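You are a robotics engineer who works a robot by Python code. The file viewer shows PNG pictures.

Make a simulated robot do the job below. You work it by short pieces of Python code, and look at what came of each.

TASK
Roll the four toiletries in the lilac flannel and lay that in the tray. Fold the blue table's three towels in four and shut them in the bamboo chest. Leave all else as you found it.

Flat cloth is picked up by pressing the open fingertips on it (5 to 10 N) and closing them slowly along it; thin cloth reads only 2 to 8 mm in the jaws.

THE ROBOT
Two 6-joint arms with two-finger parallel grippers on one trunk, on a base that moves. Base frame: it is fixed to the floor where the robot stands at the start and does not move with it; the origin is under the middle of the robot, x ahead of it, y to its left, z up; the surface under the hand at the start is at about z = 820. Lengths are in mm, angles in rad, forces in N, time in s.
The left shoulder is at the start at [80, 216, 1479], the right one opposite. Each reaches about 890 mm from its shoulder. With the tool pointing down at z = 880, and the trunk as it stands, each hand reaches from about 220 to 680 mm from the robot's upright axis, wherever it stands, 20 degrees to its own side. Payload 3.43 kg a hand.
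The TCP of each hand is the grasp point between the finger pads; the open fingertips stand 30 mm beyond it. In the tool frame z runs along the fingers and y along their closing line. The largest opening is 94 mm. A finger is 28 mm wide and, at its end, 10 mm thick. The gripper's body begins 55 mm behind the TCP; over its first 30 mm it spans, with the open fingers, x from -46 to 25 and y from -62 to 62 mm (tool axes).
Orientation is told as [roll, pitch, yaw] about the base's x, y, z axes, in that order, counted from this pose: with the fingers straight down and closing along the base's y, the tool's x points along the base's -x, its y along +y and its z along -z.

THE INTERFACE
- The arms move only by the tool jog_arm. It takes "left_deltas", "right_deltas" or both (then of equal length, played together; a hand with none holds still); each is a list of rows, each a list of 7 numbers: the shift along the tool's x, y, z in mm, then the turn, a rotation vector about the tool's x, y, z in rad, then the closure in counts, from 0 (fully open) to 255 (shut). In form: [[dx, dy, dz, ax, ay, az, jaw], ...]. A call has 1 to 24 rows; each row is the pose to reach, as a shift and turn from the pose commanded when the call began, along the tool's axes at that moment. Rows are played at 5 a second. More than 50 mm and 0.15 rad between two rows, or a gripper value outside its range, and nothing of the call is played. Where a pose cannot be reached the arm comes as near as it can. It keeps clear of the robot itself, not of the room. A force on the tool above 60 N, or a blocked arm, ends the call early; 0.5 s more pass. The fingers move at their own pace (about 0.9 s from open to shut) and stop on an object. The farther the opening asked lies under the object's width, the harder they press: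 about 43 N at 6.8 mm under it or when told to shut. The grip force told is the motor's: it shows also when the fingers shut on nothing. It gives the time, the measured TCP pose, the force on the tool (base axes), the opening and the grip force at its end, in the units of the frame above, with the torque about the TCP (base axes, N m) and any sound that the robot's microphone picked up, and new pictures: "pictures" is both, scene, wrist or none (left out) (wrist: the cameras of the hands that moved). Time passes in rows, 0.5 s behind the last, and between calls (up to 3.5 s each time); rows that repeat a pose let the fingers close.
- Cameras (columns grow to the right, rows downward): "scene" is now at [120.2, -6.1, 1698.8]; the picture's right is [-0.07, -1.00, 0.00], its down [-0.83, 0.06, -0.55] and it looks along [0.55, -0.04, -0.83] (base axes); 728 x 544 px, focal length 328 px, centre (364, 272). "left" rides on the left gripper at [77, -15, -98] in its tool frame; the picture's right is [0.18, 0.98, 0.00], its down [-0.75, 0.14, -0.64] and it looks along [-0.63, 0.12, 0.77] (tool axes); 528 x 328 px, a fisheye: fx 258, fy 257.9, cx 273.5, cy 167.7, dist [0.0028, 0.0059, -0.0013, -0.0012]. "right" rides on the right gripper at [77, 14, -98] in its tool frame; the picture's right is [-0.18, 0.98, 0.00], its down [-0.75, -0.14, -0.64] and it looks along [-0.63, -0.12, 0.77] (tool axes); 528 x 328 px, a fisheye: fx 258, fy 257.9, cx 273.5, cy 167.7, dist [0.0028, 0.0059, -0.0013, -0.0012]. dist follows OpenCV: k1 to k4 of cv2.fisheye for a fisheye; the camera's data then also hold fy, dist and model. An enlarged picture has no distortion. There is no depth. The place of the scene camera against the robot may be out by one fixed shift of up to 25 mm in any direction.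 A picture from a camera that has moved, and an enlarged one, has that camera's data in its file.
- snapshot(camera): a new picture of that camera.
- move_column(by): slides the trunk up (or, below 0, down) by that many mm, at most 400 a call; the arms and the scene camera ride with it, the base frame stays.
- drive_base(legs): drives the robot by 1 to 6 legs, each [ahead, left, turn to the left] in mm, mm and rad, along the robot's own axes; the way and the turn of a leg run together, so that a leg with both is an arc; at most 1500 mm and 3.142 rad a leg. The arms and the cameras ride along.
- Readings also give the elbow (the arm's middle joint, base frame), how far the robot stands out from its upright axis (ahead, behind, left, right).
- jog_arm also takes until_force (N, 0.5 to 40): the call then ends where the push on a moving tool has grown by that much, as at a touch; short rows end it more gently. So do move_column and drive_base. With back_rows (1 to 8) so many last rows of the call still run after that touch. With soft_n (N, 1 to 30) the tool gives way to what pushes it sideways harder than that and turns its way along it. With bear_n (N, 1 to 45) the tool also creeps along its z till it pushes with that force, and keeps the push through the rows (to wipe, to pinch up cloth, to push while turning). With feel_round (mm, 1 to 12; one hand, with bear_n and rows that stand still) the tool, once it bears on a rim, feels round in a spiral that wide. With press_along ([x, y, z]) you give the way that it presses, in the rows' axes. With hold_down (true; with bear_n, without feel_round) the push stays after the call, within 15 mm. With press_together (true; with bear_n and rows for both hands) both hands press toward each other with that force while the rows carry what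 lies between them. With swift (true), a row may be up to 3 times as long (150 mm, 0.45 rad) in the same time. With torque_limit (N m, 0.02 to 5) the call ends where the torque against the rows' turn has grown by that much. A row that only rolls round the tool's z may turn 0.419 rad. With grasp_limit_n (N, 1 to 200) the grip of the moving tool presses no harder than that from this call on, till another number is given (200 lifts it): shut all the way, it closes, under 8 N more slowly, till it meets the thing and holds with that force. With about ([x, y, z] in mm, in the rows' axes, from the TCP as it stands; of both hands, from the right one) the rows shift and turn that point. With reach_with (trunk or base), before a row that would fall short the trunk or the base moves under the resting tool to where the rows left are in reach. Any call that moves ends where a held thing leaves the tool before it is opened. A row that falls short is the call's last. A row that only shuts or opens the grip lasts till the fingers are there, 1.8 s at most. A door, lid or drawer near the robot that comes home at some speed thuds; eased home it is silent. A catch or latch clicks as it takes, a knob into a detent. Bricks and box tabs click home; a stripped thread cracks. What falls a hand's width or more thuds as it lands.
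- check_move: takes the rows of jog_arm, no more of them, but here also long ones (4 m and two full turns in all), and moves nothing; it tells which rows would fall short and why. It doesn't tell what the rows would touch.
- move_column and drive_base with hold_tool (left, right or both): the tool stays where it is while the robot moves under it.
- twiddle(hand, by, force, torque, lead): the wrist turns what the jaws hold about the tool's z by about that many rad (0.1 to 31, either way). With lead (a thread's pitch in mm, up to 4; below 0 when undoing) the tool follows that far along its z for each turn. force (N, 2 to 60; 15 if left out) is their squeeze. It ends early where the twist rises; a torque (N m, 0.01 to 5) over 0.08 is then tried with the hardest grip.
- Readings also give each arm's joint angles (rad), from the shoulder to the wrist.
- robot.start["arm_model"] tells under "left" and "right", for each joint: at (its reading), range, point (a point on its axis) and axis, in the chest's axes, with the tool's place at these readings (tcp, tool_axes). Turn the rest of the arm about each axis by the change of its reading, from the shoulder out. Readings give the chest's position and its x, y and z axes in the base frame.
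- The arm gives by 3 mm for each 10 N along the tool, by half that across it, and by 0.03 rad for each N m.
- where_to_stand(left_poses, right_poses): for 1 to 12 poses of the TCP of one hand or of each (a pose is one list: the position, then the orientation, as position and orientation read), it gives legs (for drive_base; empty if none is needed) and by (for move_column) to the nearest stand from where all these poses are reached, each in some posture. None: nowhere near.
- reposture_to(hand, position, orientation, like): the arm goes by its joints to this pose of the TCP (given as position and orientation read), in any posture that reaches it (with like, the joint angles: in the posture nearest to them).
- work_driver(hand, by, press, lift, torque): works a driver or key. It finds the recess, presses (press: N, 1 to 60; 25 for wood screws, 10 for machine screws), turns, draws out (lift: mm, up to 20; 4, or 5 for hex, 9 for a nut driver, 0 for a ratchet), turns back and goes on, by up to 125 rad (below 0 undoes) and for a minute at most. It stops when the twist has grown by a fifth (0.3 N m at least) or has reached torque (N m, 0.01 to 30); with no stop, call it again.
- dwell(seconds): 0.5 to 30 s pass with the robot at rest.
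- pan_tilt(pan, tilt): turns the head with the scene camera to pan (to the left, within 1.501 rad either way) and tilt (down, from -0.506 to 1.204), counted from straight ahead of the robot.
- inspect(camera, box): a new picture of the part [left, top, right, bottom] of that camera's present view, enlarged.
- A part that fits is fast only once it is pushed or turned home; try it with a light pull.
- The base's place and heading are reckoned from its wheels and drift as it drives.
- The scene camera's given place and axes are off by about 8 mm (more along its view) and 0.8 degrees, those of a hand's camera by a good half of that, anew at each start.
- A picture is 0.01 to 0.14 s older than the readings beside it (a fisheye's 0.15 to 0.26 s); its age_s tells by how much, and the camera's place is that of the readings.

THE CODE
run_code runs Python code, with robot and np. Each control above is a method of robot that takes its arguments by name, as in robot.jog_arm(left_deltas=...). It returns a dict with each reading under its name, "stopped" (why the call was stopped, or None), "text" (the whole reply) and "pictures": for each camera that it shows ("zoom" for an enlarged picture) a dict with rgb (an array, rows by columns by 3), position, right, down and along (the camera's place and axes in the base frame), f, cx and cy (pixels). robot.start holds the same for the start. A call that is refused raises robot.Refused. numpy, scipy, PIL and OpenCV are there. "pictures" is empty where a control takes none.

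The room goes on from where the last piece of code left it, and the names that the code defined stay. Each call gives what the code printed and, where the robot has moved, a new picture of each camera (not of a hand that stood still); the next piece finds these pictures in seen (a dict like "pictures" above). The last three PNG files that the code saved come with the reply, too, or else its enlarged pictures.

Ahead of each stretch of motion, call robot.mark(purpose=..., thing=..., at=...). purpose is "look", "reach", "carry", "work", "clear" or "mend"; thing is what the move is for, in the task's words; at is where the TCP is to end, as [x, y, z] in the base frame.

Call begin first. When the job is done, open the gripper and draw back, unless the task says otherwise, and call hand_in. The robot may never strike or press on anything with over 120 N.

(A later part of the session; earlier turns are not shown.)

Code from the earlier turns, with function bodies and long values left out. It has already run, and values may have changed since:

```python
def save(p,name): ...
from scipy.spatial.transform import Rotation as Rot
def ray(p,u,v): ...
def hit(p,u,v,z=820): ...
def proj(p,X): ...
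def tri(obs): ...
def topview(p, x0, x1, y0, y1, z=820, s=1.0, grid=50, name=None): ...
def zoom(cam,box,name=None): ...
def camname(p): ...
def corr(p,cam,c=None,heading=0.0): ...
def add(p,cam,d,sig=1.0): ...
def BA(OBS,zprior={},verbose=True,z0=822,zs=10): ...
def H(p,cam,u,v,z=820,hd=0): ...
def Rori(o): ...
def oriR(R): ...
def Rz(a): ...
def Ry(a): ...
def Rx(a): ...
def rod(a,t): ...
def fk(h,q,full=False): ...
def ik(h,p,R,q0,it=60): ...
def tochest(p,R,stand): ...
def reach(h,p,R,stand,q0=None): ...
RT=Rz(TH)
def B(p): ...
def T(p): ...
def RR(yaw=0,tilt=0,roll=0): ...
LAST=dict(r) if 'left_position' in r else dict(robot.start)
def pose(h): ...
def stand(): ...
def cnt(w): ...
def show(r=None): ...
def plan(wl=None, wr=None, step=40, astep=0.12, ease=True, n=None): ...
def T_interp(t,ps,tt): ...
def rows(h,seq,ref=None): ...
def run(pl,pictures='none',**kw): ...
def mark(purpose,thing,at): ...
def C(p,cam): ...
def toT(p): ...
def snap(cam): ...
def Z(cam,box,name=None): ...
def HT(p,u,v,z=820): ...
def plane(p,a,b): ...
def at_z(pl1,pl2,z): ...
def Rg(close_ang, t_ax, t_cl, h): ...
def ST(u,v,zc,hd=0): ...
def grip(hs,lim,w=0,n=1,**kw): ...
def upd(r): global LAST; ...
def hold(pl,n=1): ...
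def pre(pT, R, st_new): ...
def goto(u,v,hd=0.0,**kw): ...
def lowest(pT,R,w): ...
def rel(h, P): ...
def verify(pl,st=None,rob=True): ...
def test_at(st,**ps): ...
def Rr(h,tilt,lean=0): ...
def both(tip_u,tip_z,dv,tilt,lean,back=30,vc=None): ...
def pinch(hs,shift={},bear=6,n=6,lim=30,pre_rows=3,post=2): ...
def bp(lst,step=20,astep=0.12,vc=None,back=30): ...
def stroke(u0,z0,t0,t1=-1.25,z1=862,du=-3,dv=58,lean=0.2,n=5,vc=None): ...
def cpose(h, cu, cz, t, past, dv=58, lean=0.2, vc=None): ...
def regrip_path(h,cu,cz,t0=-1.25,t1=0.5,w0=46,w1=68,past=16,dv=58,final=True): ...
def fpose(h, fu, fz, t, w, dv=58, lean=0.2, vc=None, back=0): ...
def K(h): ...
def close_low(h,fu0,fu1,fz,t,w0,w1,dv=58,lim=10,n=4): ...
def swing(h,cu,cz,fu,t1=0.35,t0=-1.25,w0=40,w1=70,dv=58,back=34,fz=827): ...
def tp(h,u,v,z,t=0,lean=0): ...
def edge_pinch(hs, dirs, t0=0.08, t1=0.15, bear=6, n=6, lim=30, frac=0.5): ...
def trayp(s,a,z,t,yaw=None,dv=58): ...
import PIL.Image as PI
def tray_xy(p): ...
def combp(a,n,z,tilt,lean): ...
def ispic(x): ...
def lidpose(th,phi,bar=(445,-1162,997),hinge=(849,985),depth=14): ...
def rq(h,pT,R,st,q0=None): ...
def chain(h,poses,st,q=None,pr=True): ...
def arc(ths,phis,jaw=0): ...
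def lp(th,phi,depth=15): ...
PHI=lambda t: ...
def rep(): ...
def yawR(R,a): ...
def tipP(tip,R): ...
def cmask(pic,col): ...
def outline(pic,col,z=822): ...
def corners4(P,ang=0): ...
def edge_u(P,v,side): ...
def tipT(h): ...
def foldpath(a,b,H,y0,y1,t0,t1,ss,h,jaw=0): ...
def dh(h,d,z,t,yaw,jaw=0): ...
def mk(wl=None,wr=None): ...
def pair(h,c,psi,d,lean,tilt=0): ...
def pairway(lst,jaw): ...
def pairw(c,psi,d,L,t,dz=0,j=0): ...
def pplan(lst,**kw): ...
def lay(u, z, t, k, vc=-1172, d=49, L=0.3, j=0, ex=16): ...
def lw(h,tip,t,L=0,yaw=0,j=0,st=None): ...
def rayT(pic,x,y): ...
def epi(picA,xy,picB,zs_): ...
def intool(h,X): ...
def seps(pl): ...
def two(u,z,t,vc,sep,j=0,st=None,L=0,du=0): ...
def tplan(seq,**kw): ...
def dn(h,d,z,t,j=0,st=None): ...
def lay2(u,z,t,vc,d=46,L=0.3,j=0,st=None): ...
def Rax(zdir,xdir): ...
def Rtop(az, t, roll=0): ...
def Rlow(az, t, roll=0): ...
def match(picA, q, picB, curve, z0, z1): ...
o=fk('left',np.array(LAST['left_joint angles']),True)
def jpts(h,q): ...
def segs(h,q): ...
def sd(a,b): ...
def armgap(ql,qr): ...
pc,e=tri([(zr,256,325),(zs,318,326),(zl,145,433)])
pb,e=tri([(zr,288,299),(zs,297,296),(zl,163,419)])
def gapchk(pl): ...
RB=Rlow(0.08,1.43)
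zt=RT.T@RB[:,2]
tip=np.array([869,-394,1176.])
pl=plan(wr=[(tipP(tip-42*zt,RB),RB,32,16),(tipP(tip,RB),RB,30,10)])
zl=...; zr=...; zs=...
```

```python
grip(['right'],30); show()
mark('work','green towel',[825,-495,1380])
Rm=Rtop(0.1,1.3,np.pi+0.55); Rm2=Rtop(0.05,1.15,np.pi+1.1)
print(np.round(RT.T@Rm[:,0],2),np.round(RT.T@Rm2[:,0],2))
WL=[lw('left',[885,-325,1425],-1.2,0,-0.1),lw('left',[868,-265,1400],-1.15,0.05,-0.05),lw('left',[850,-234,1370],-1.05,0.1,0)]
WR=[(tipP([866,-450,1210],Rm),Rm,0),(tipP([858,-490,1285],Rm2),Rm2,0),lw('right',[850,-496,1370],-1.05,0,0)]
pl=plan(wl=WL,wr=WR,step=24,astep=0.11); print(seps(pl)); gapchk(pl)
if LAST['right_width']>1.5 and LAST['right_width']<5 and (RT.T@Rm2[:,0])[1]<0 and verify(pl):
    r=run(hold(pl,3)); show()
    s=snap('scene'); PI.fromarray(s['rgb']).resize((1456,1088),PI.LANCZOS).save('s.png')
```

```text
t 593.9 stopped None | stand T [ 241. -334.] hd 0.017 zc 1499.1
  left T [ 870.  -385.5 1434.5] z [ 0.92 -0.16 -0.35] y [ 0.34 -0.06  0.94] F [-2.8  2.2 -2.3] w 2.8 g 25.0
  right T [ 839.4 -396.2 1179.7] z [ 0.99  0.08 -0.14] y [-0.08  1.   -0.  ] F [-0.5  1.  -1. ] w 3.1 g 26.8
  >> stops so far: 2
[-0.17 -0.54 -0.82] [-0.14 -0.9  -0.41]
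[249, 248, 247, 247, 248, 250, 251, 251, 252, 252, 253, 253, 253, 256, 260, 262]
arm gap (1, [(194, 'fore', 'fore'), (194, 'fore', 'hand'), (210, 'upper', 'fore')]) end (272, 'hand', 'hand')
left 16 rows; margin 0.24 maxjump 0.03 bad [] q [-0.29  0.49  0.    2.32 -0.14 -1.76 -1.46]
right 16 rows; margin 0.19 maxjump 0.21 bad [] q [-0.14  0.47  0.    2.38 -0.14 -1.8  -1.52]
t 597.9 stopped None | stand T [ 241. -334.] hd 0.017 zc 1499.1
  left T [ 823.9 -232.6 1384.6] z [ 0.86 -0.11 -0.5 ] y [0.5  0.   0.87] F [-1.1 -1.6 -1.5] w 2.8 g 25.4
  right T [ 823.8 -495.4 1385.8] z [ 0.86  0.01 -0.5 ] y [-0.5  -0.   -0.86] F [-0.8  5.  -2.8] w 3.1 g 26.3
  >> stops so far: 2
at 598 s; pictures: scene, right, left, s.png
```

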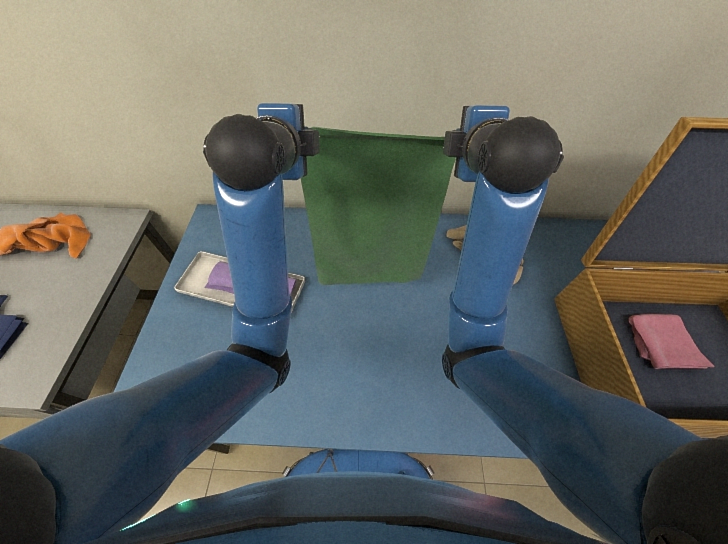

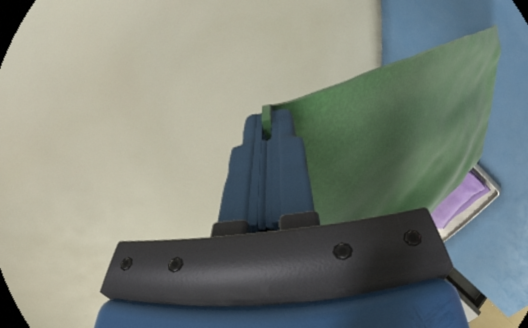

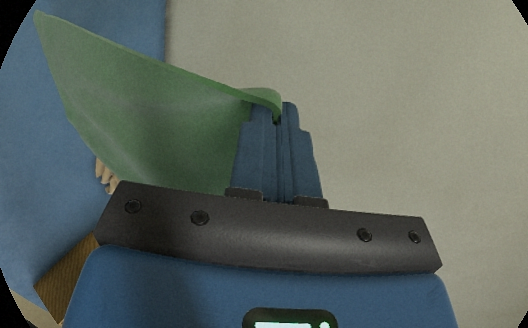

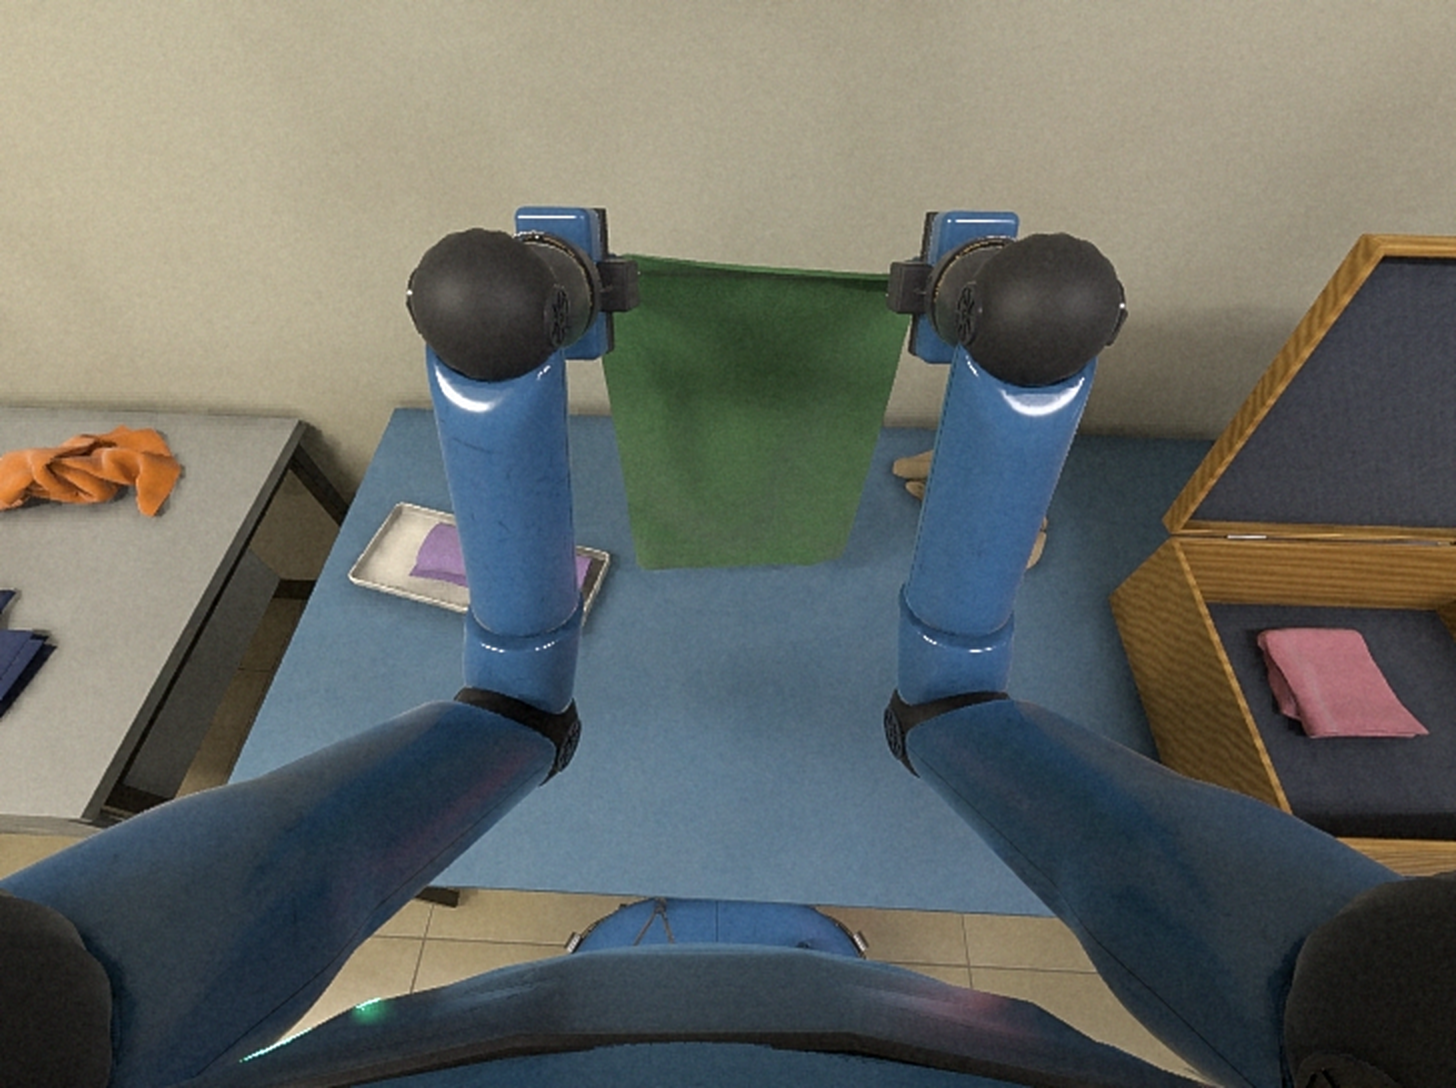

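```python
l=snap('left'); rr_=snap('right'); s=snap('scene')
zl=Z('left',[200,50,330,160],'zl.png'); zr=Z('right',[210,60,340,170],'zr.png'); zs=Z('scene',[300,230,440,310],'zs.png')
m=cmask(l,'green'); ys,xs=np.nonzero(m); i=np.argmin(xs+0.6*ys); ql=(xs[i],ys[i])
m=cmask(rr_,'green'); ys,xs=np.nonzero(m); i=np.argmax(xs-0.6*ys); qr=(xs[i],ys[i]); print(ql,qr)
print(tipT('left'),tipT('right'))
```

```text
(np.int64(4), np.int64(0)) (np.int64(527), np.int64(3))
[ 849.74338872 -235.78131563 1369.74826177] [ 849.68977225 -495.17915672 1370.66523498]
at 600 s; pictures: zl.png, zr.png, zs.png
```

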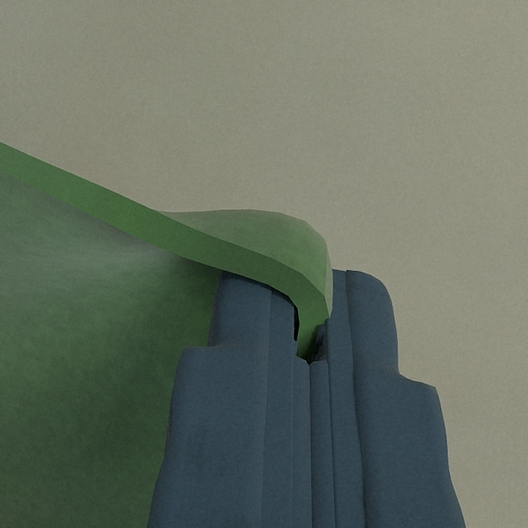

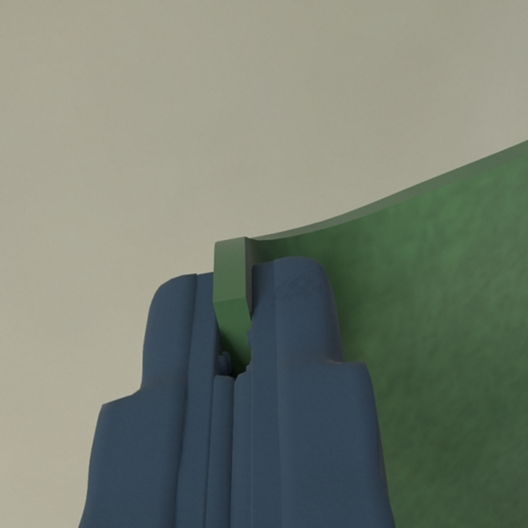

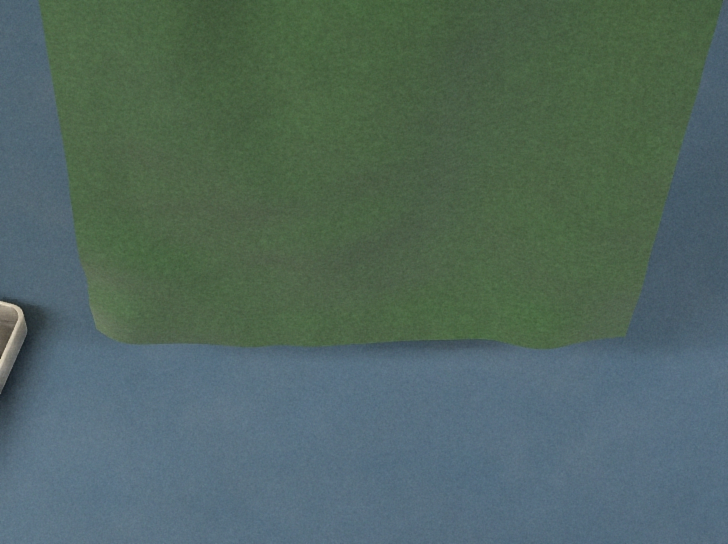

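```python
zl=Z('left',[10,0,110,90],'zl.png'); zr=Z('right',[440,0,528,90],'zr.png')
def plane_u(pic,x,y,u):
    b,d=rayT(pic,x,y); return b+d*(u-b[0])/d[0]
for u in (840,855,870): print(u,np.round(plane_u(zs,105,338,u)),np.round(plane_u(zs,627,337,u)),np.round(plane_u(zs,350,345,u)))
```

```text
840 [ 840. -215.  904.] [ 840. -500.  918.] [ 840. -350.  903.]
855 [ 855. -211.  879.] [ 855. -505.  893.] [ 855. -350.  877.]
870 [ 870. -207.  854.] [ 870. -510.  868.] [ 870. -351.  852.]
at 600 s; pictures: zl.png, zr.png
```

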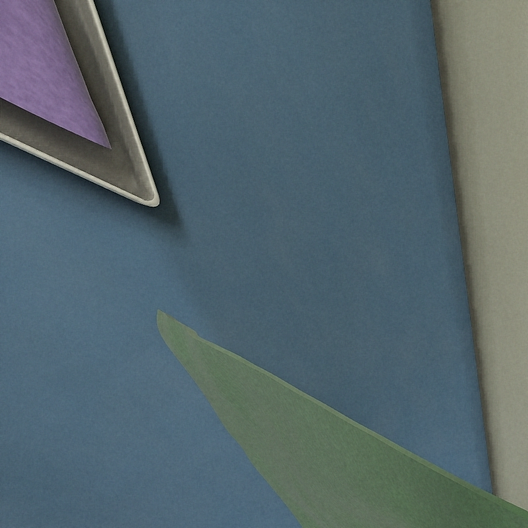

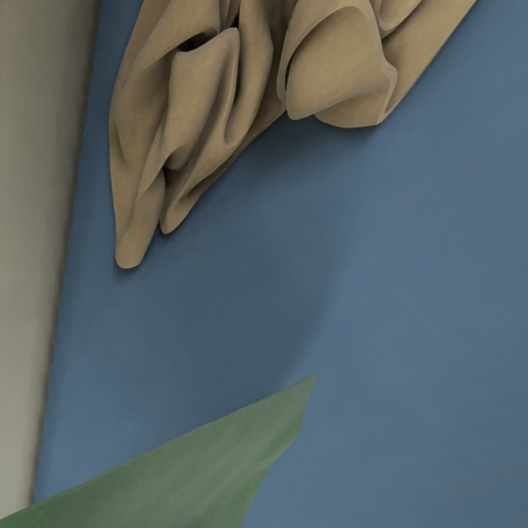

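```python
print(tri([(zs,97,330),(zl,160,311)])); print(tri([(zs,627,337),(zr,315,376)]))
s=snap('scene'); print('table front',np.round(HT(s,250,446,820)),np.round(HT(s,500,456,820)),'back',np.round(HT(s,200,205,820)),np.round(HT(s,600,219,820)),'tray',np.round(HT(s,305,277,845)),np.round(HT(s,288,320,845)))
```

```text
(array([ 847.2145682 , -211.36877691,  902.49763284]), [array([ 2.4, -1.7]), array([-3.8, -2.8])])
(array([ 856.20942333, -504.89997255,  891.82360313]), [array([-1. , -0.6]), array([ 1. , -0.7])])
table front [430. -76. 820.] [ 422. -673.  820.] back [1213.  273.  820.] [ 1188. -1196.   820.] tray [ 895. -157.  845.] [ 749. -126.  845.]
at 600 s; pictures: none, as the robot has not moved
```

```python
vc=-366; S_=257
def two2(u,z,t,st,dl=10):
    return lw('left',[u,vc+S_/2,z-dl*0.5],t,0.08,0,0,st), lw('right',[u,vc-S_/2,z+dl*0.5],t,0,0,0,st)
seq=[(852,1300,-0.9,22),(815,1284,-0.85,20),(770,1254,-0.76,26),(700,1190,-0.62,32),(620,1112,-0.45,32),(555,1048,-0.3,30),(525,1018,-0.22,20)]
W=[two2(*x) for x in seq]
mark('work','green towel',W[-1][1][0])
pl=plan(wl=[w[0] for w in W],wr=[w[1] for w in W])
if verify(pl):
    r=run(hold(pl,2)); show()
    zs=Z('scene',[270,270,480,427],'zs.png')
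```

```text
left 20 rows; margin 0.06 maxjump 0.07 bad [] q [-0.6  -0.44  0.    2.4  -0.05 -1.73 -1.01]
right 20 rows; margin 0.0 maxjump 0.08 bad [11, 12, 13, 14] q [-0.33 -0.53  0.    2.48 -0.08 -1.75 -1.24]
check: right hand would fall short: row 12, 13, 14, 15 (row 12: joint 3 at its end (1 is at the shoulder); short by 21.0 mm and 0.035 rad; another posture of the arm reaches the last pose; with reach_with the robot looks for a place from which the rows are in reach)
at 600 s; pictures: scene
```

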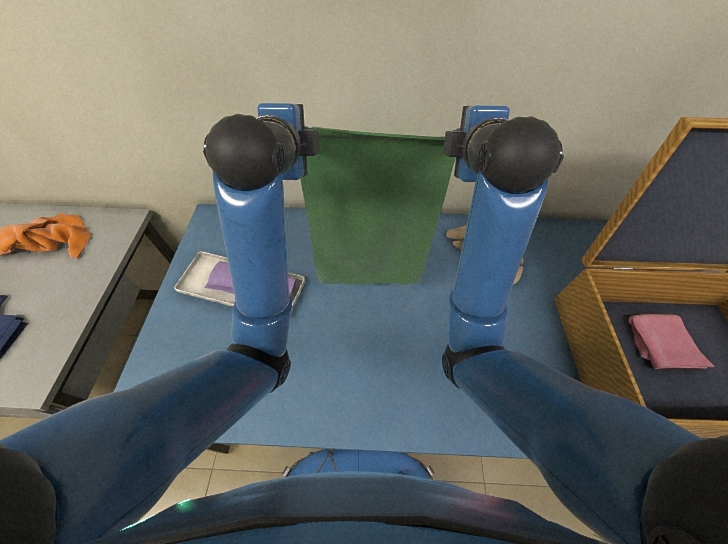

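```python
seq=[(868,1300,-0.88,22),(832,1284,-0.8,20),(788,1253,-0.7,26),(720,1188,-0.56,32),(640,1110,-0.4,32),(575,1046,-0.27,30),(543,1015,-0.2,20)]
W=[two2(*x) for x in seq]
pl=plan(wl=[w[0] for w in W],wr=[w[1] for w in W])
if verify(pl):
    r=run(hold(pl,2)); show()
    zs=Z('scene',[270,265,480,422],'zs.png')
```

```text
left 20 rows; margin 0.04 maxjump 0.07 bad [] q [-0.54 -0.38  0.    2.36 -0.03 -1.76 -1.07]
right 20 rows; margin 0.0 maxjump 0.08 bad [7, 8, 9, 10] q [-0.29 -0.46  0.    2.44 -0.06 -1.79 -1.28]
t 604.6 stopped None | stand T [ 241. -334.] hd 0.017 zc 1499.1
  left T [ 537.2 -233.2 1039.1] z [ 0.21 -0.08 -0.98] y [0.98 0.   0.21] F [-0.5  0.8 -2. ] w 2.8 g 25.8
  right T [ 539.3 -492.9 1047.5] z [ 0.2  -0.   -0.98] y [-0.98  0.01 -0.2 ] F [0.2 5.  0.5] w 3.1 g 25.9
  >> stops so far: 2
at 605 s; pictures: scene, right, left, zs.png
```

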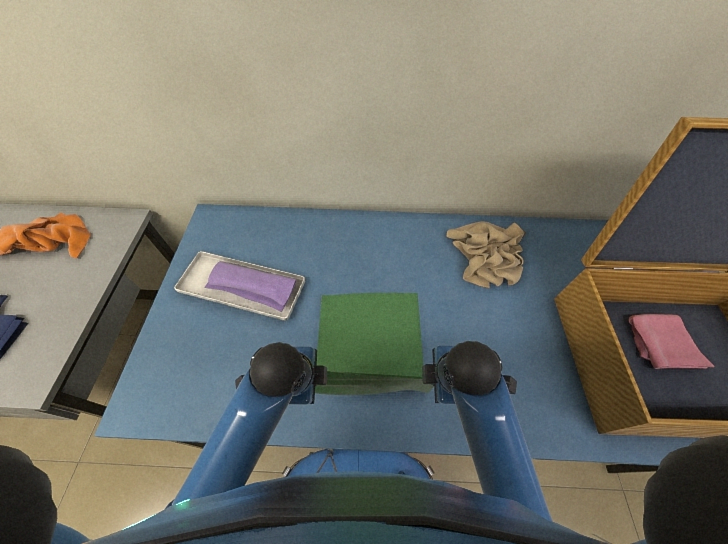

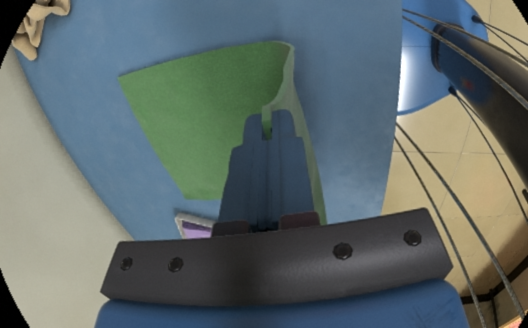

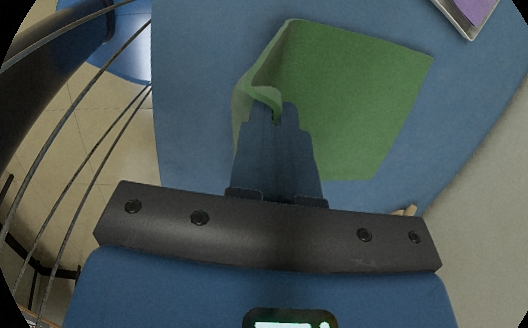

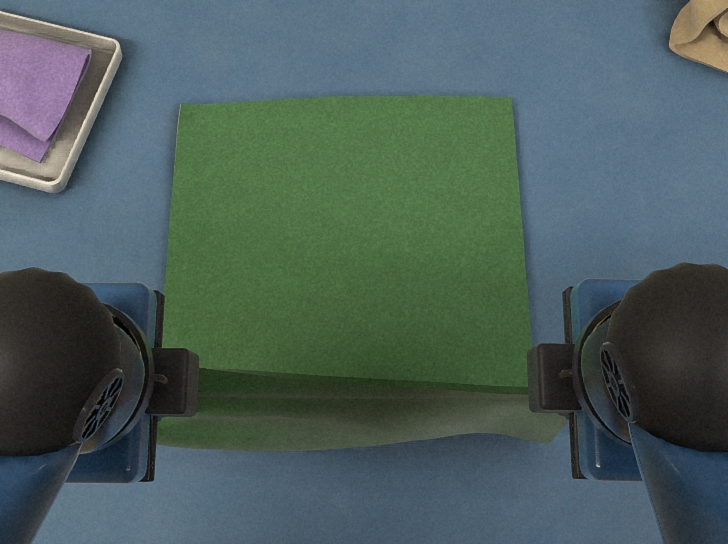

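```python
l=snap('left'); rr_=snap('right')
FLs,FRs=HT(zs,180,104,822),HT(zs,512,97,822); FLh,FRh=HT(l,434,58,822),HT(rr_,118.5,76,822)
print(np.round(FLs),np.round(FRs),np.round(FLh),np.round(FRh),'mid',np.round(HT(zs,350,96,822)))
FL=(FLs+FLh)[:2]/2; FR=(FRs+FRh)[:2]/2; ev=(FL-FR)/np.linalg.norm(FL-FR); eu=np.array([ev[1],-ev[0]]); yw=np.arctan2(eu[1],eu[0]); print(np.linalg.norm(FL-FR),yw)
FAR={'right':FR+19*ev,'left':FR+(19+257)*ev}
def df(h,d,z,t,j=0,st=None):
    return lw(h,[*(FAR[h]-d*eu),820+z],t,0.08 if h=='left' else 0,yw,j,st)
print('now d',(FAR['left']-tipT('left')[:2])@eu,(FAR['right']-tipT('right')[:2])@eu,tipT('left'),tipT('right'))
```

```text
[ 845. -212.  822.] [ 860. -508.  822.] [ 844. -210.  822.] [ 859. -509.  822.] mid [ 857. -363.  822.]
298.06518162979046 0.04950603973185495
now d 302.28873584225033 313.0326024363355 [ 543.42799356 -235.57733128 1009.84436365] [ 545.42125594 -492.91745044 1018.12207814]
at 605 s; pictures: none, as the robot has not moved
```

```python
sr=[(264,220,-0.32),(236,205,-0.33),(175,147,-0.27),(125,98,-0.15)]; sl=[(266,210,-0.32),(240,195,-0.33),(179,139,-0.27),(130,91,-0.15)]
mark('work','green towel',df('right',21,21,0.1)[0])
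pl=plan(wl=[df('left',*x) for x in sl],wr=[df('right',*x) for x in sr],step=24); print(seps(pl))
if verify(pl):
    r=run(pl)
    r=robot.move_column(by=-115,hold_tool='both'); upd(r); show()
    sr=[(95,70,-0.08),(60,43,0.02),(26,22,0.12)]; sl=[(102,65,-0.08),(69,41,0.02),(37,22,0.12)]
    pl=plan(wl=[df('left',*x) for x in sl],wr=[df('right',*x) for x in sr],step=20)
    if verify(pl):
        r=run(hold(pl,2)); show()
        zs=Z('scene',[280,250,470,392],'zs.png'); zl=Z('left',[70,20,370,200],'zl.png'); zr=Z('right',[180,20,480,200],'zr.png')
```

```text
[257, 257, 257, 257, 257, 257, 257, 257, 257, 257, 257, 257]
left 12 rows; margin 0.19 maxjump 0.11 bad [] q [-0.3   0.06  0.    1.64  0.03 -1.53 -1.24]
right 12 rows; margin 0.12 maxjump 0.11 bad [] q [-0.12  0.05  0.    1.67 -0.01 -1.57 -1.49]
t 610.1 stopped None | stand T [ 241. -334.] hd 0.017 zc 1384.3
  left T [ 711.1 -236.6  940.1] z [ 0.15 -0.07 -0.99] y [0.99 0.05 0.14] F [-1.5 -1.2 -1.5] w 2.8 g 24.9
  right T [ 729.4 -495.5  947.6] z [ 0.16  0.01 -0.99] y [-0.99 -0.05 -0.16] F [0.6 4.1 1. ] w 3.1 g 26.1
  >> stops so far: 2
left 8 rows; margin 0.13 maxjump 0.14 bad [] q [-0.2   0.5   0.    1.15  0.11 -1.75 -1.32]
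right 8 rows; margin 0.1 maxjump 0.16 bad [] q [-0.09  0.54  0.    1.09  0.01 -1.75 -1.51]
t 612.3 stopped None | stand T [ 241. -334.] hd 0.017 zc 1384.8
  left T [ 811.5 -231.3  871.4] z [-0.11 -0.09 -0.99] y [ 0.99  0.05 -0.11] F [ 0.7 -3.3 -0.3] w 2.8 g 25.2
  right T [ 834.8 -490.6  871.5] z [-0.12 -0.01 -0.99] y [-0.99 -0.05  0.12] F [0.4 3.4 2.8] w 3.1 g 26.6
  >> stops so far: 2
at 612 s; pictures: scene, right, left, zs.png, zl.png, zr.png
```

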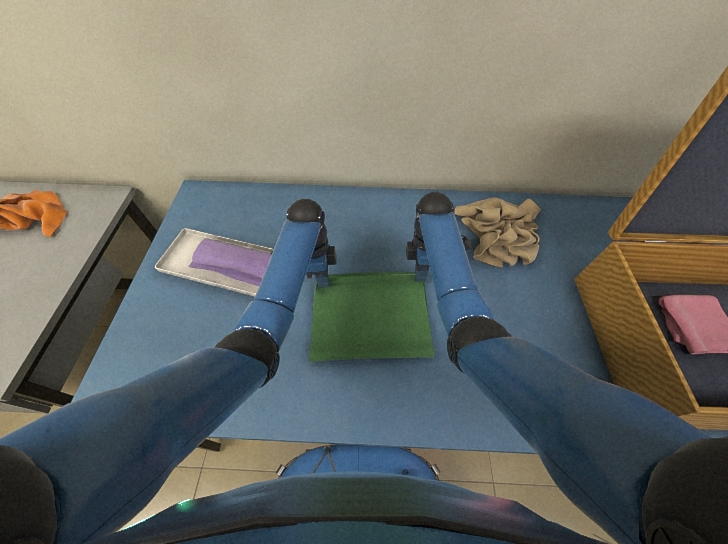

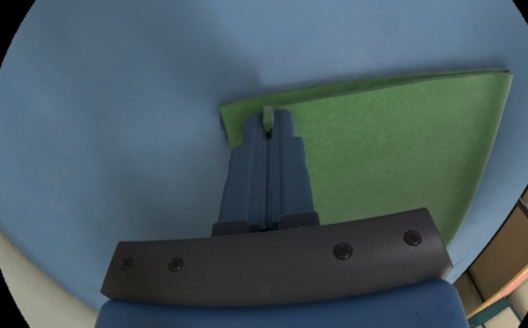

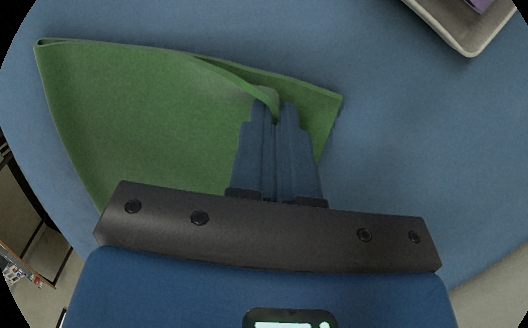

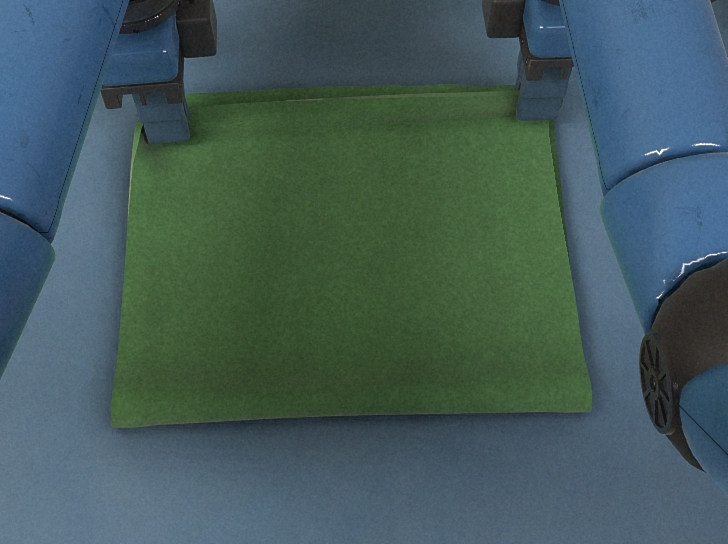

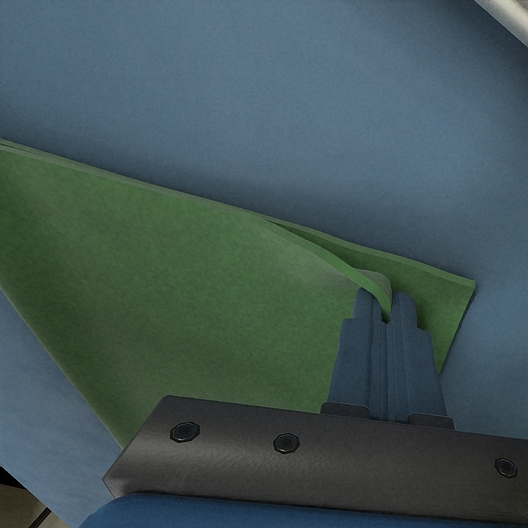

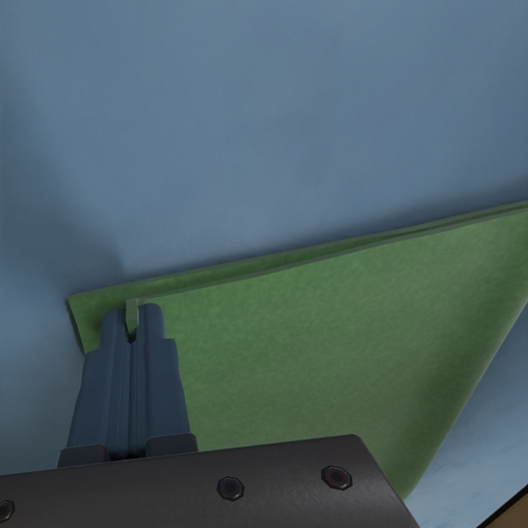

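```python
l=snap('left'); rr_=snap('right')
cl,cr=HT(zs,112,427,825),HT(zs,591,411,825); fl,fr=HT(zl,476,281,821),HT(zr,67,297,821)
print(np.round(cl),np.round(cr),np.round(HT(l,35,43,826)),np.round(HT(rr_,513,73,826)),np.round(fl),np.round(fr))
print('bottom lengths',(fl-cl)[:2]@eu,(fr-cr)[:2]@eu)
```

```text
[ 600. -215.  825.] [ 617. -513.  825.] [ 598. -215.  826.] [ 610. -508.  826.] [ 845. -211.  821.] [ 862. -504.  821.]
bottom lengths 244.3835425583962 245.14520481884088
at 612 s; pictures: none, as the robot has not moved
```

```python
sr=[(22,18,0.14,0),(20,17,0.15,24),(19,17,0.15,24),(18,18,0.15,24),(12,30,0.12,24),(6,52,0.05,30)]
sl=[(33,18,0.14,0),(31,17,0.15,24),(30,17,0.15,24),(28,18,0.15,24),(18,30,0.12,24),(10,52,0.05,30)]
mark('clear','green towel',df('right',*sr[-1])[0])
pl=mk([df('left',*x) for x in sl],[df('right',*x) for x in sr])
if verify(pl):
    r=run(hold(pl,1)); show()
    zs=Z('scene',[280,250,470,392],'zs.png'); zl=Z('left',[120,20,370,200],'zl.png'); zr=Z('right',[180,20,430,200],'zr.png')
```

```text
left 6 rows; margin 0.25 maxjump 0.12 bad [] q [-0.2   0.54  0.    1.18  0.09 -1.76 -1.32]
right 6 rows; margin 0.24 maxjump 0.14 bad [] q [-0.09  0.56  0.    1.16  0.   -1.77 -1.51]
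t 614.8 stopped None | stand T [ 241. -334.] hd 0.017 zc 1384.8
  left T [ 838.2 -230.4  900.9] z [-0.05 -0.08 -1.  ] y [ 1.    0.04 -0.05] F [-1.5  1.1 -1.3] w 29.8 g 0.0
  right T [ 854.5 -489.5  901.1] z [-0.06 -0.01 -1.  ] y [-1.   -0.05  0.06] F [0.3 1.2 0.2] w 30.1 g 0.1
  >> stops so far: 2
at 615 s; pictures: scene, right, left, zs.png, zl.png, zr.png
```

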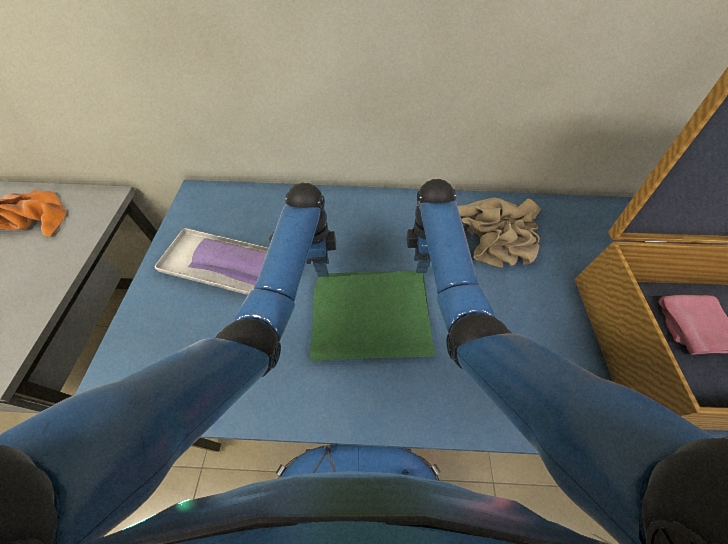

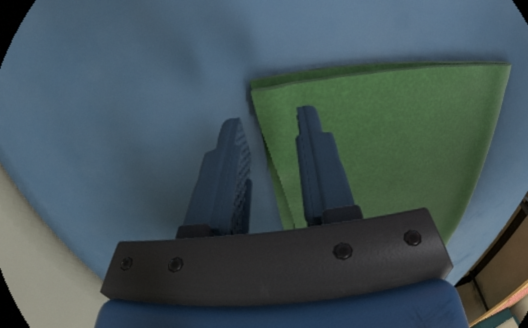

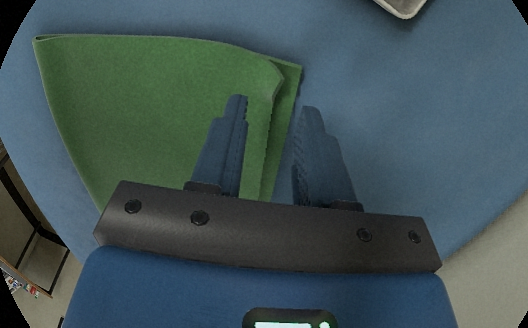

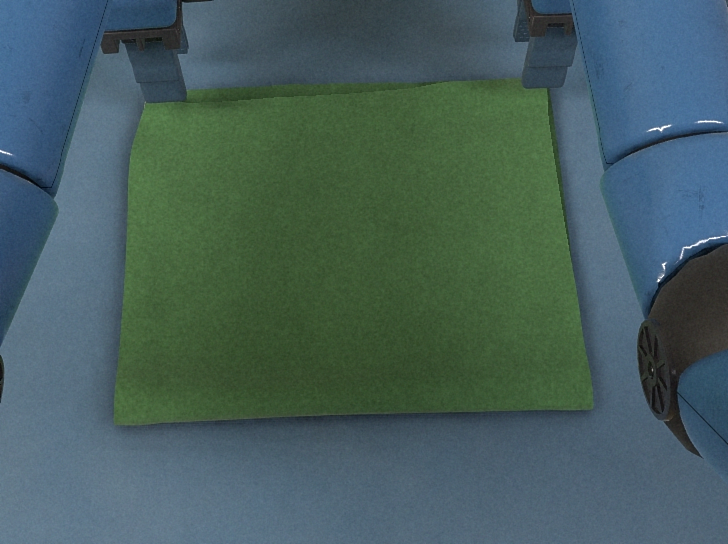

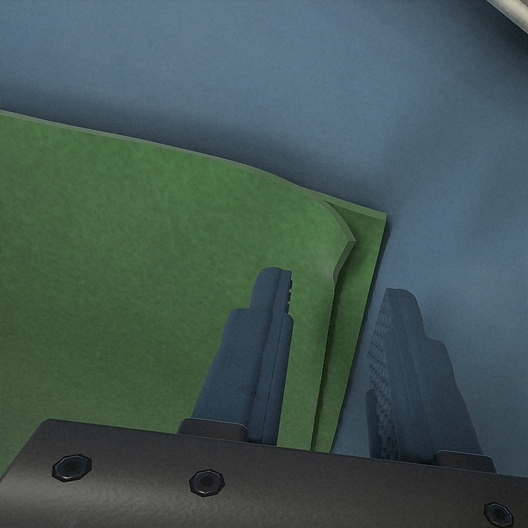

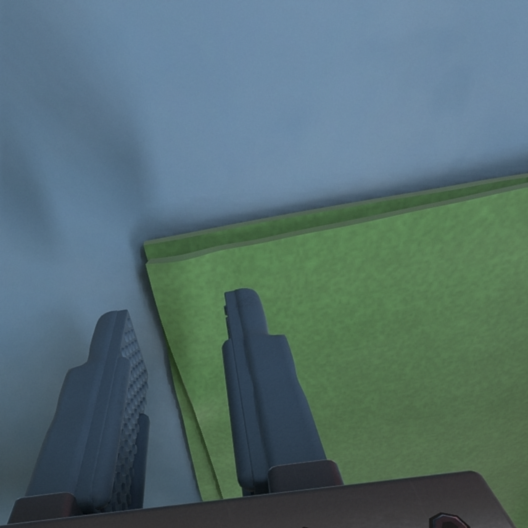

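```python
cl,cr=HT(zs,114,424,825),HT(zs,593,409,825); fl,fr=HT(zl,387,215,821),HT(zr,144,243,821); te=HT(zs,345,94,826); be=HT(zs,345,84,822)
print(np.round(cl),np.round(cr),np.round(fl),np.round(fr),np.round(te),np.round(be))
m0=(cl+cr)[:2]/2; m1=(fl+fr)[:2]/2+[0,1]; ax=(m1-m0)/np.linalg.norm(m1-m0); psi=np.arctan2(ax[1],ax[0])-np.pi/2
cc=m0+ax*((te[:2]-m0)@ax)/2+np.array([-ax[1],ax[0]])*9; print(m0,m1,psi,cc)
dG,LG=93,0.12
c=np.array([*cc,850.])
mark('reach','green towel',pair('right',c,psi,dG,LG)[0])
lst=[([800,-362,874],-0.55,122,0.06),([755,-358,868],-1.08,106,0.1),(c,psi,dG,LG)]
pl=plan(**pairway(lst,72),step=35); gapchk(pl); verify(pl)
```

```text
[ 603. -216.  825.] [ 619. -514.  825.] [ 849. -211.  821.] [ 866. -505.  821.] [ 848. -357.  826.] [ 860. -357.  822.]
[ 610.95 -365.2 ] [ 857.55 -356.95] -1.5373538119299057 [ 729.38336545 -352.23277805]
arm gap (14, [(110, 'fore', 'fore'), (110, 'fore', 'hand'), (151, 'upper', 'fore')]) end (110, 'fore', 'fore')
left 15 rows; margin 0.26 maxjump 0.11 bad [] q [-0.43  0.71  0.    0.82  0.05 -1.64 -2.7 ]
right 15 rows; margin 0.12 maxjump 0.17 bad [] q [-0.58 -0.03  0.    1.91 -0.07 -1.78  0.55]
at 615 s; pictures: scene
```

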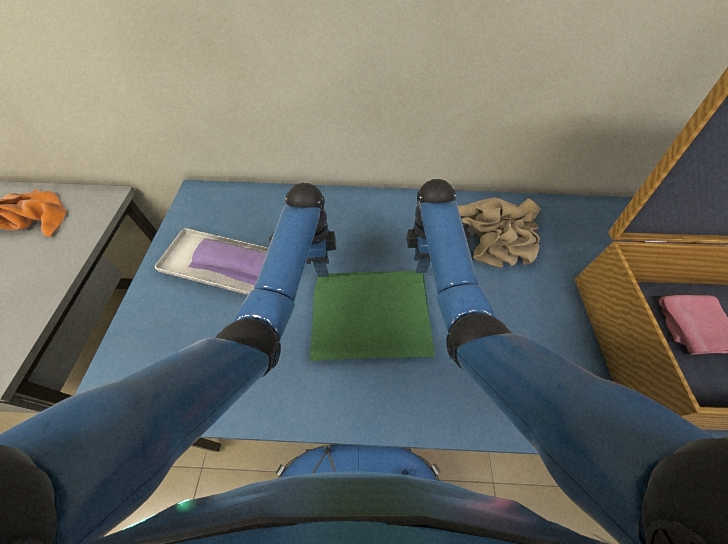

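```python
c2=np.array([*cc,831.])
W=pairway(lst,72); W['wl'].append(pair('left',c2,psi,dG,LG)+(72,10)); W['wr'].append(pair('right',c2,psi,dG,LG)+(72,10))
pl=plan(**W,step=35); gapchk(pl)
if verify(pl):
    r=run(pl); show()
    if r['stopped'] is None:
        mark('work','green towel',pair('right',c2,psi,dG,LG)[0])
        pinch(['left','right'],bear=7,n=8); show(); print(tipT('left'),tipT('right'))
zl=Z('left',[190,40,360,170],'zl.png'); zr=Z('right',[185,40,355,170],'zr.png')
```

```text
arm gap (14, [(111, 'fore', 'fore'), (111, 'fore', 'hand'), (152, 'upper', 'fore')]) end (116, 'fore', 'fore')
left 17 rows; margin 0.26 maxjump 0.11 bad [] q [-0.43  0.73  0.    0.72  0.05 -1.56 -2.7 ]
right 17 rows; margin 0.12 maxjump 0.17 bad [] q [-0.58 -0.04  0.    1.86 -0.06 -1.72  0.55]
t 619.2 stopped None | stand T [ 241. -334.] hd 0.017 zc 1384.8
  left T [ 825.6 -349.   861.4] z [-0.12 -0.   -0.99] y [ 0.04 -1.   -0.  ] F [-1.4  1.3  0. ] w 71.9 g 0.0
  right T [ 634.1 -354.6  861.1] z [ 0.12  0.01 -0.99] y [-0.03  1.    0.  ] F [-0.1  1.2 -0.2] w 71.9 g 0.1
  >> stops so far: 2
t 628.3 stopped None | stand T [ 241. -334.] hd 0.017 zc 1384.8
  left T [ 824.7 -349.8  858.8] z [-0.11 -0.01 -0.99] y [ 0.03 -1.    0.  ] F [-0.5 -0.7  5.5] w 12.1 g 22.9
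  right T [ 634.1 -354.2  859. ] z [ 0.13  0.01 -0.99] y [-0.03  1.    0.01] F [1.  3.4 7.6] w 10.2 g 24.6
  >> stops so far: 2
[ 821.28727531 -349.99245833  828.99829058] [ 637.9859649  -353.7844408   829.25075656]
at 628 s; pictures: scene, right, left, zl.png, zr.png
```

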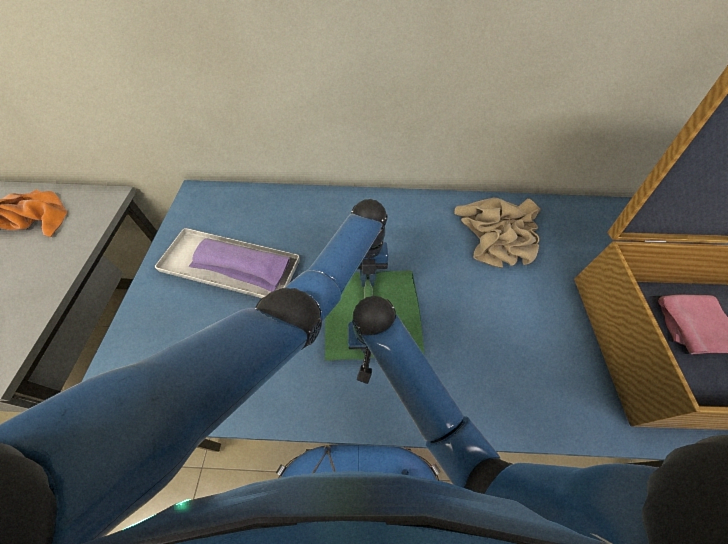

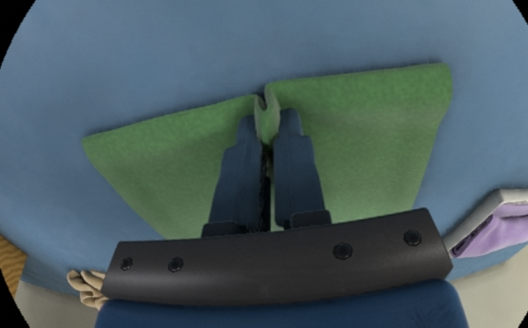

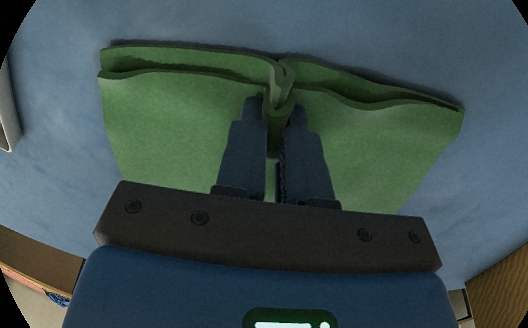

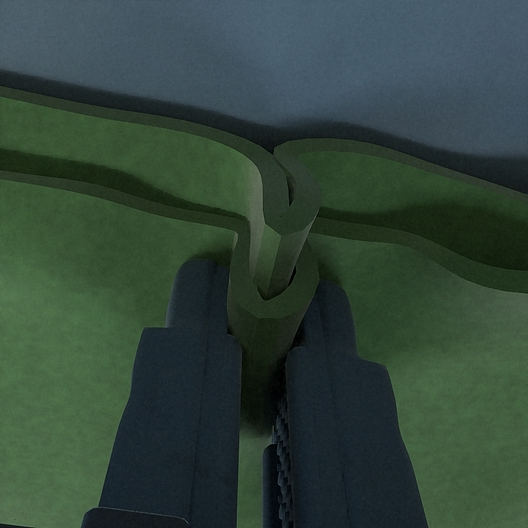

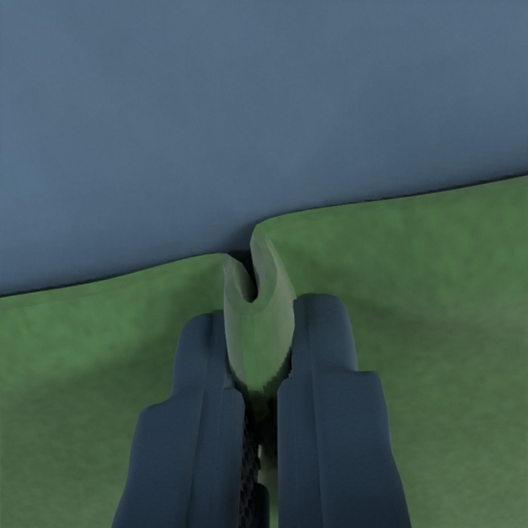

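```python
mark('carry','green towel',[610,-1265,880])
r=robot.move_column(by=114); upd(r); show()
dG=91.8
if min(LAST['left_width'],LAST['right_width'])>7:
    lst=[([728,-352,985],-1.1,dG,LG,-0.05,0),([722,-355,1045],-0.6,dG,LG,-0.25,0),([718,-365,1105],-0.2,dG,LG,-0.48,0),([718,-380,1150],0,dG,LG,-0.6,0)]
    pl=pplan(lst,step=30,astep=0.11); gapchk(pl); print(seps(pl))
    if verify(pl):
        r=run(hold(pl,1)); show()
        zq=Z('scene',[280,200,470,340],'zq.png')
```

```text
t 630.2 stopped None | stand T [ 241. -334.] hd 0.017 zc 1497.8
  left T [ 825.1 -349.1  967.8] z [-0.12 -0.01 -0.99] y [ 0.03 -1.    0.  ] F [-0.3  0.9 -1.1] w 10.5 g 24.2
  right T [ 635.4 -354.9  969.2] z [ 0.12  0.01 -0.99] y [-0.03  1.    0.  ] F [ 2.2  0.3 -0.4] w 9.6 g 26.4
  >> stops so far: 2
arm gap (1, [(133, 'fore', 'fore'), (133, 'fore', 'hand'), (180, 'upper', 'fore')]) end (207, 'hand', 'hand')
[182, 182, 182, 183, 184, 185, 185, 185, 184, 183, 182, 181, 181, 183, 185, 184, 184]
left 17 rows; margin 0.17 maxjump 0.13 bad [] q [-0.51  0.06  0.    2.32 -0.16 -1.79 -1.2 ]
right 17 rows; margin 0.12 maxjump 0.13 bad [] q [-0.17 -0.04  0.    2.44  0.02 -1.79 -1.42]
t 634.3 stopped None | stand T [ 241. -334.] hd 0.017 zc 1497.8
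  left T [ 700.  -285.3 1175.4] z [ 0.56 -0.12 -0.82] y [ 0.83 -0.    0.56] F [-2.3  1.2 -2. ] w 9.6 g 24.1
  right T [ 700.3 -475.2 1175.8] z [ 0.56  0.12 -0.82] y [-0.82  0.   -0.57] F [-0.   3.  -0.6] w 9.3 g 28.2
  >> stops so far: 2
at 634 s; pictures: scene, right, left, zq.png
```

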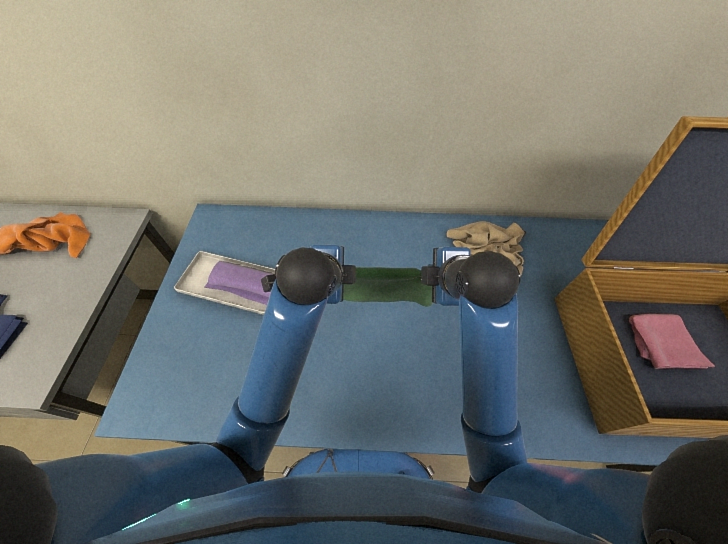

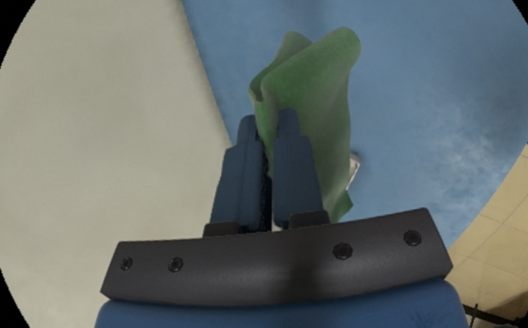

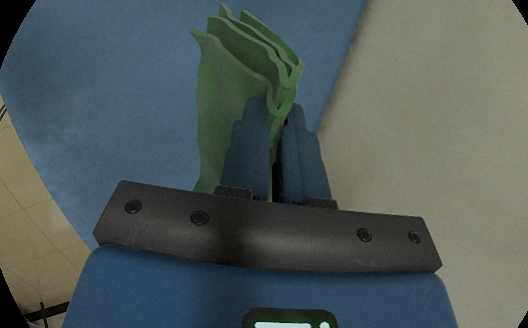

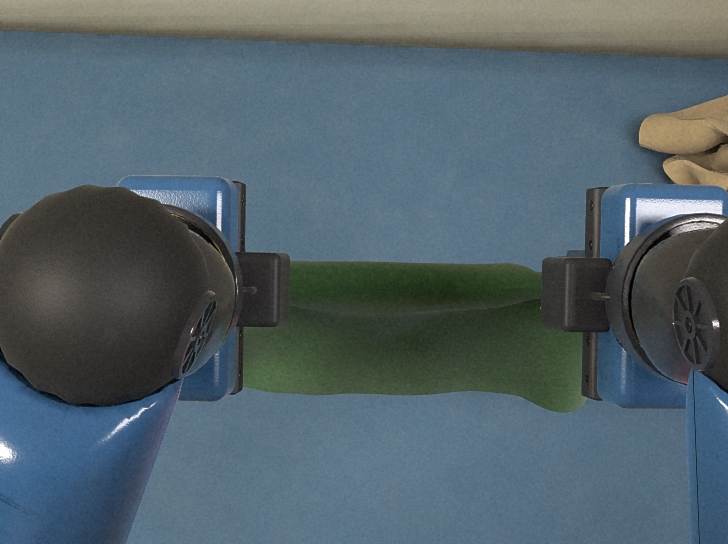

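```python
goto(165,-1130); show()
s=snap('scene'); l=snap('left'); rr_=snap('right')
PI.fromarray(s['rgb']).resize((1456,1088),PI.LANCZOS).save('s.png')
PI.fromarray(np.hstack([l['rgb'],rr_['rgb']])).resize((1584,492),PI.LANCZOS).save('h.png')
```

```text
t 640.6 stopped None | stand T [  164. -1126.] hd -0.003 zc 1497.8
  left T [  623.7 -1084.5  1175.2] z [ 0.56 -0.13 -0.82] y [ 0.82 -0.01  0.57] F [-1.6  0.7 -3.3] w 9.6 g 24.3
  right T [  620.5 -1274.4  1175.6] z [ 0.57  0.11 -0.82] y [-0.82  0.02 -0.57] F [-0.8  3.2 -1.6] w 9.3 g 27.8
  >> stops so far: 2
at 641 s; pictures: scene, right, left, s.png, h.png
```

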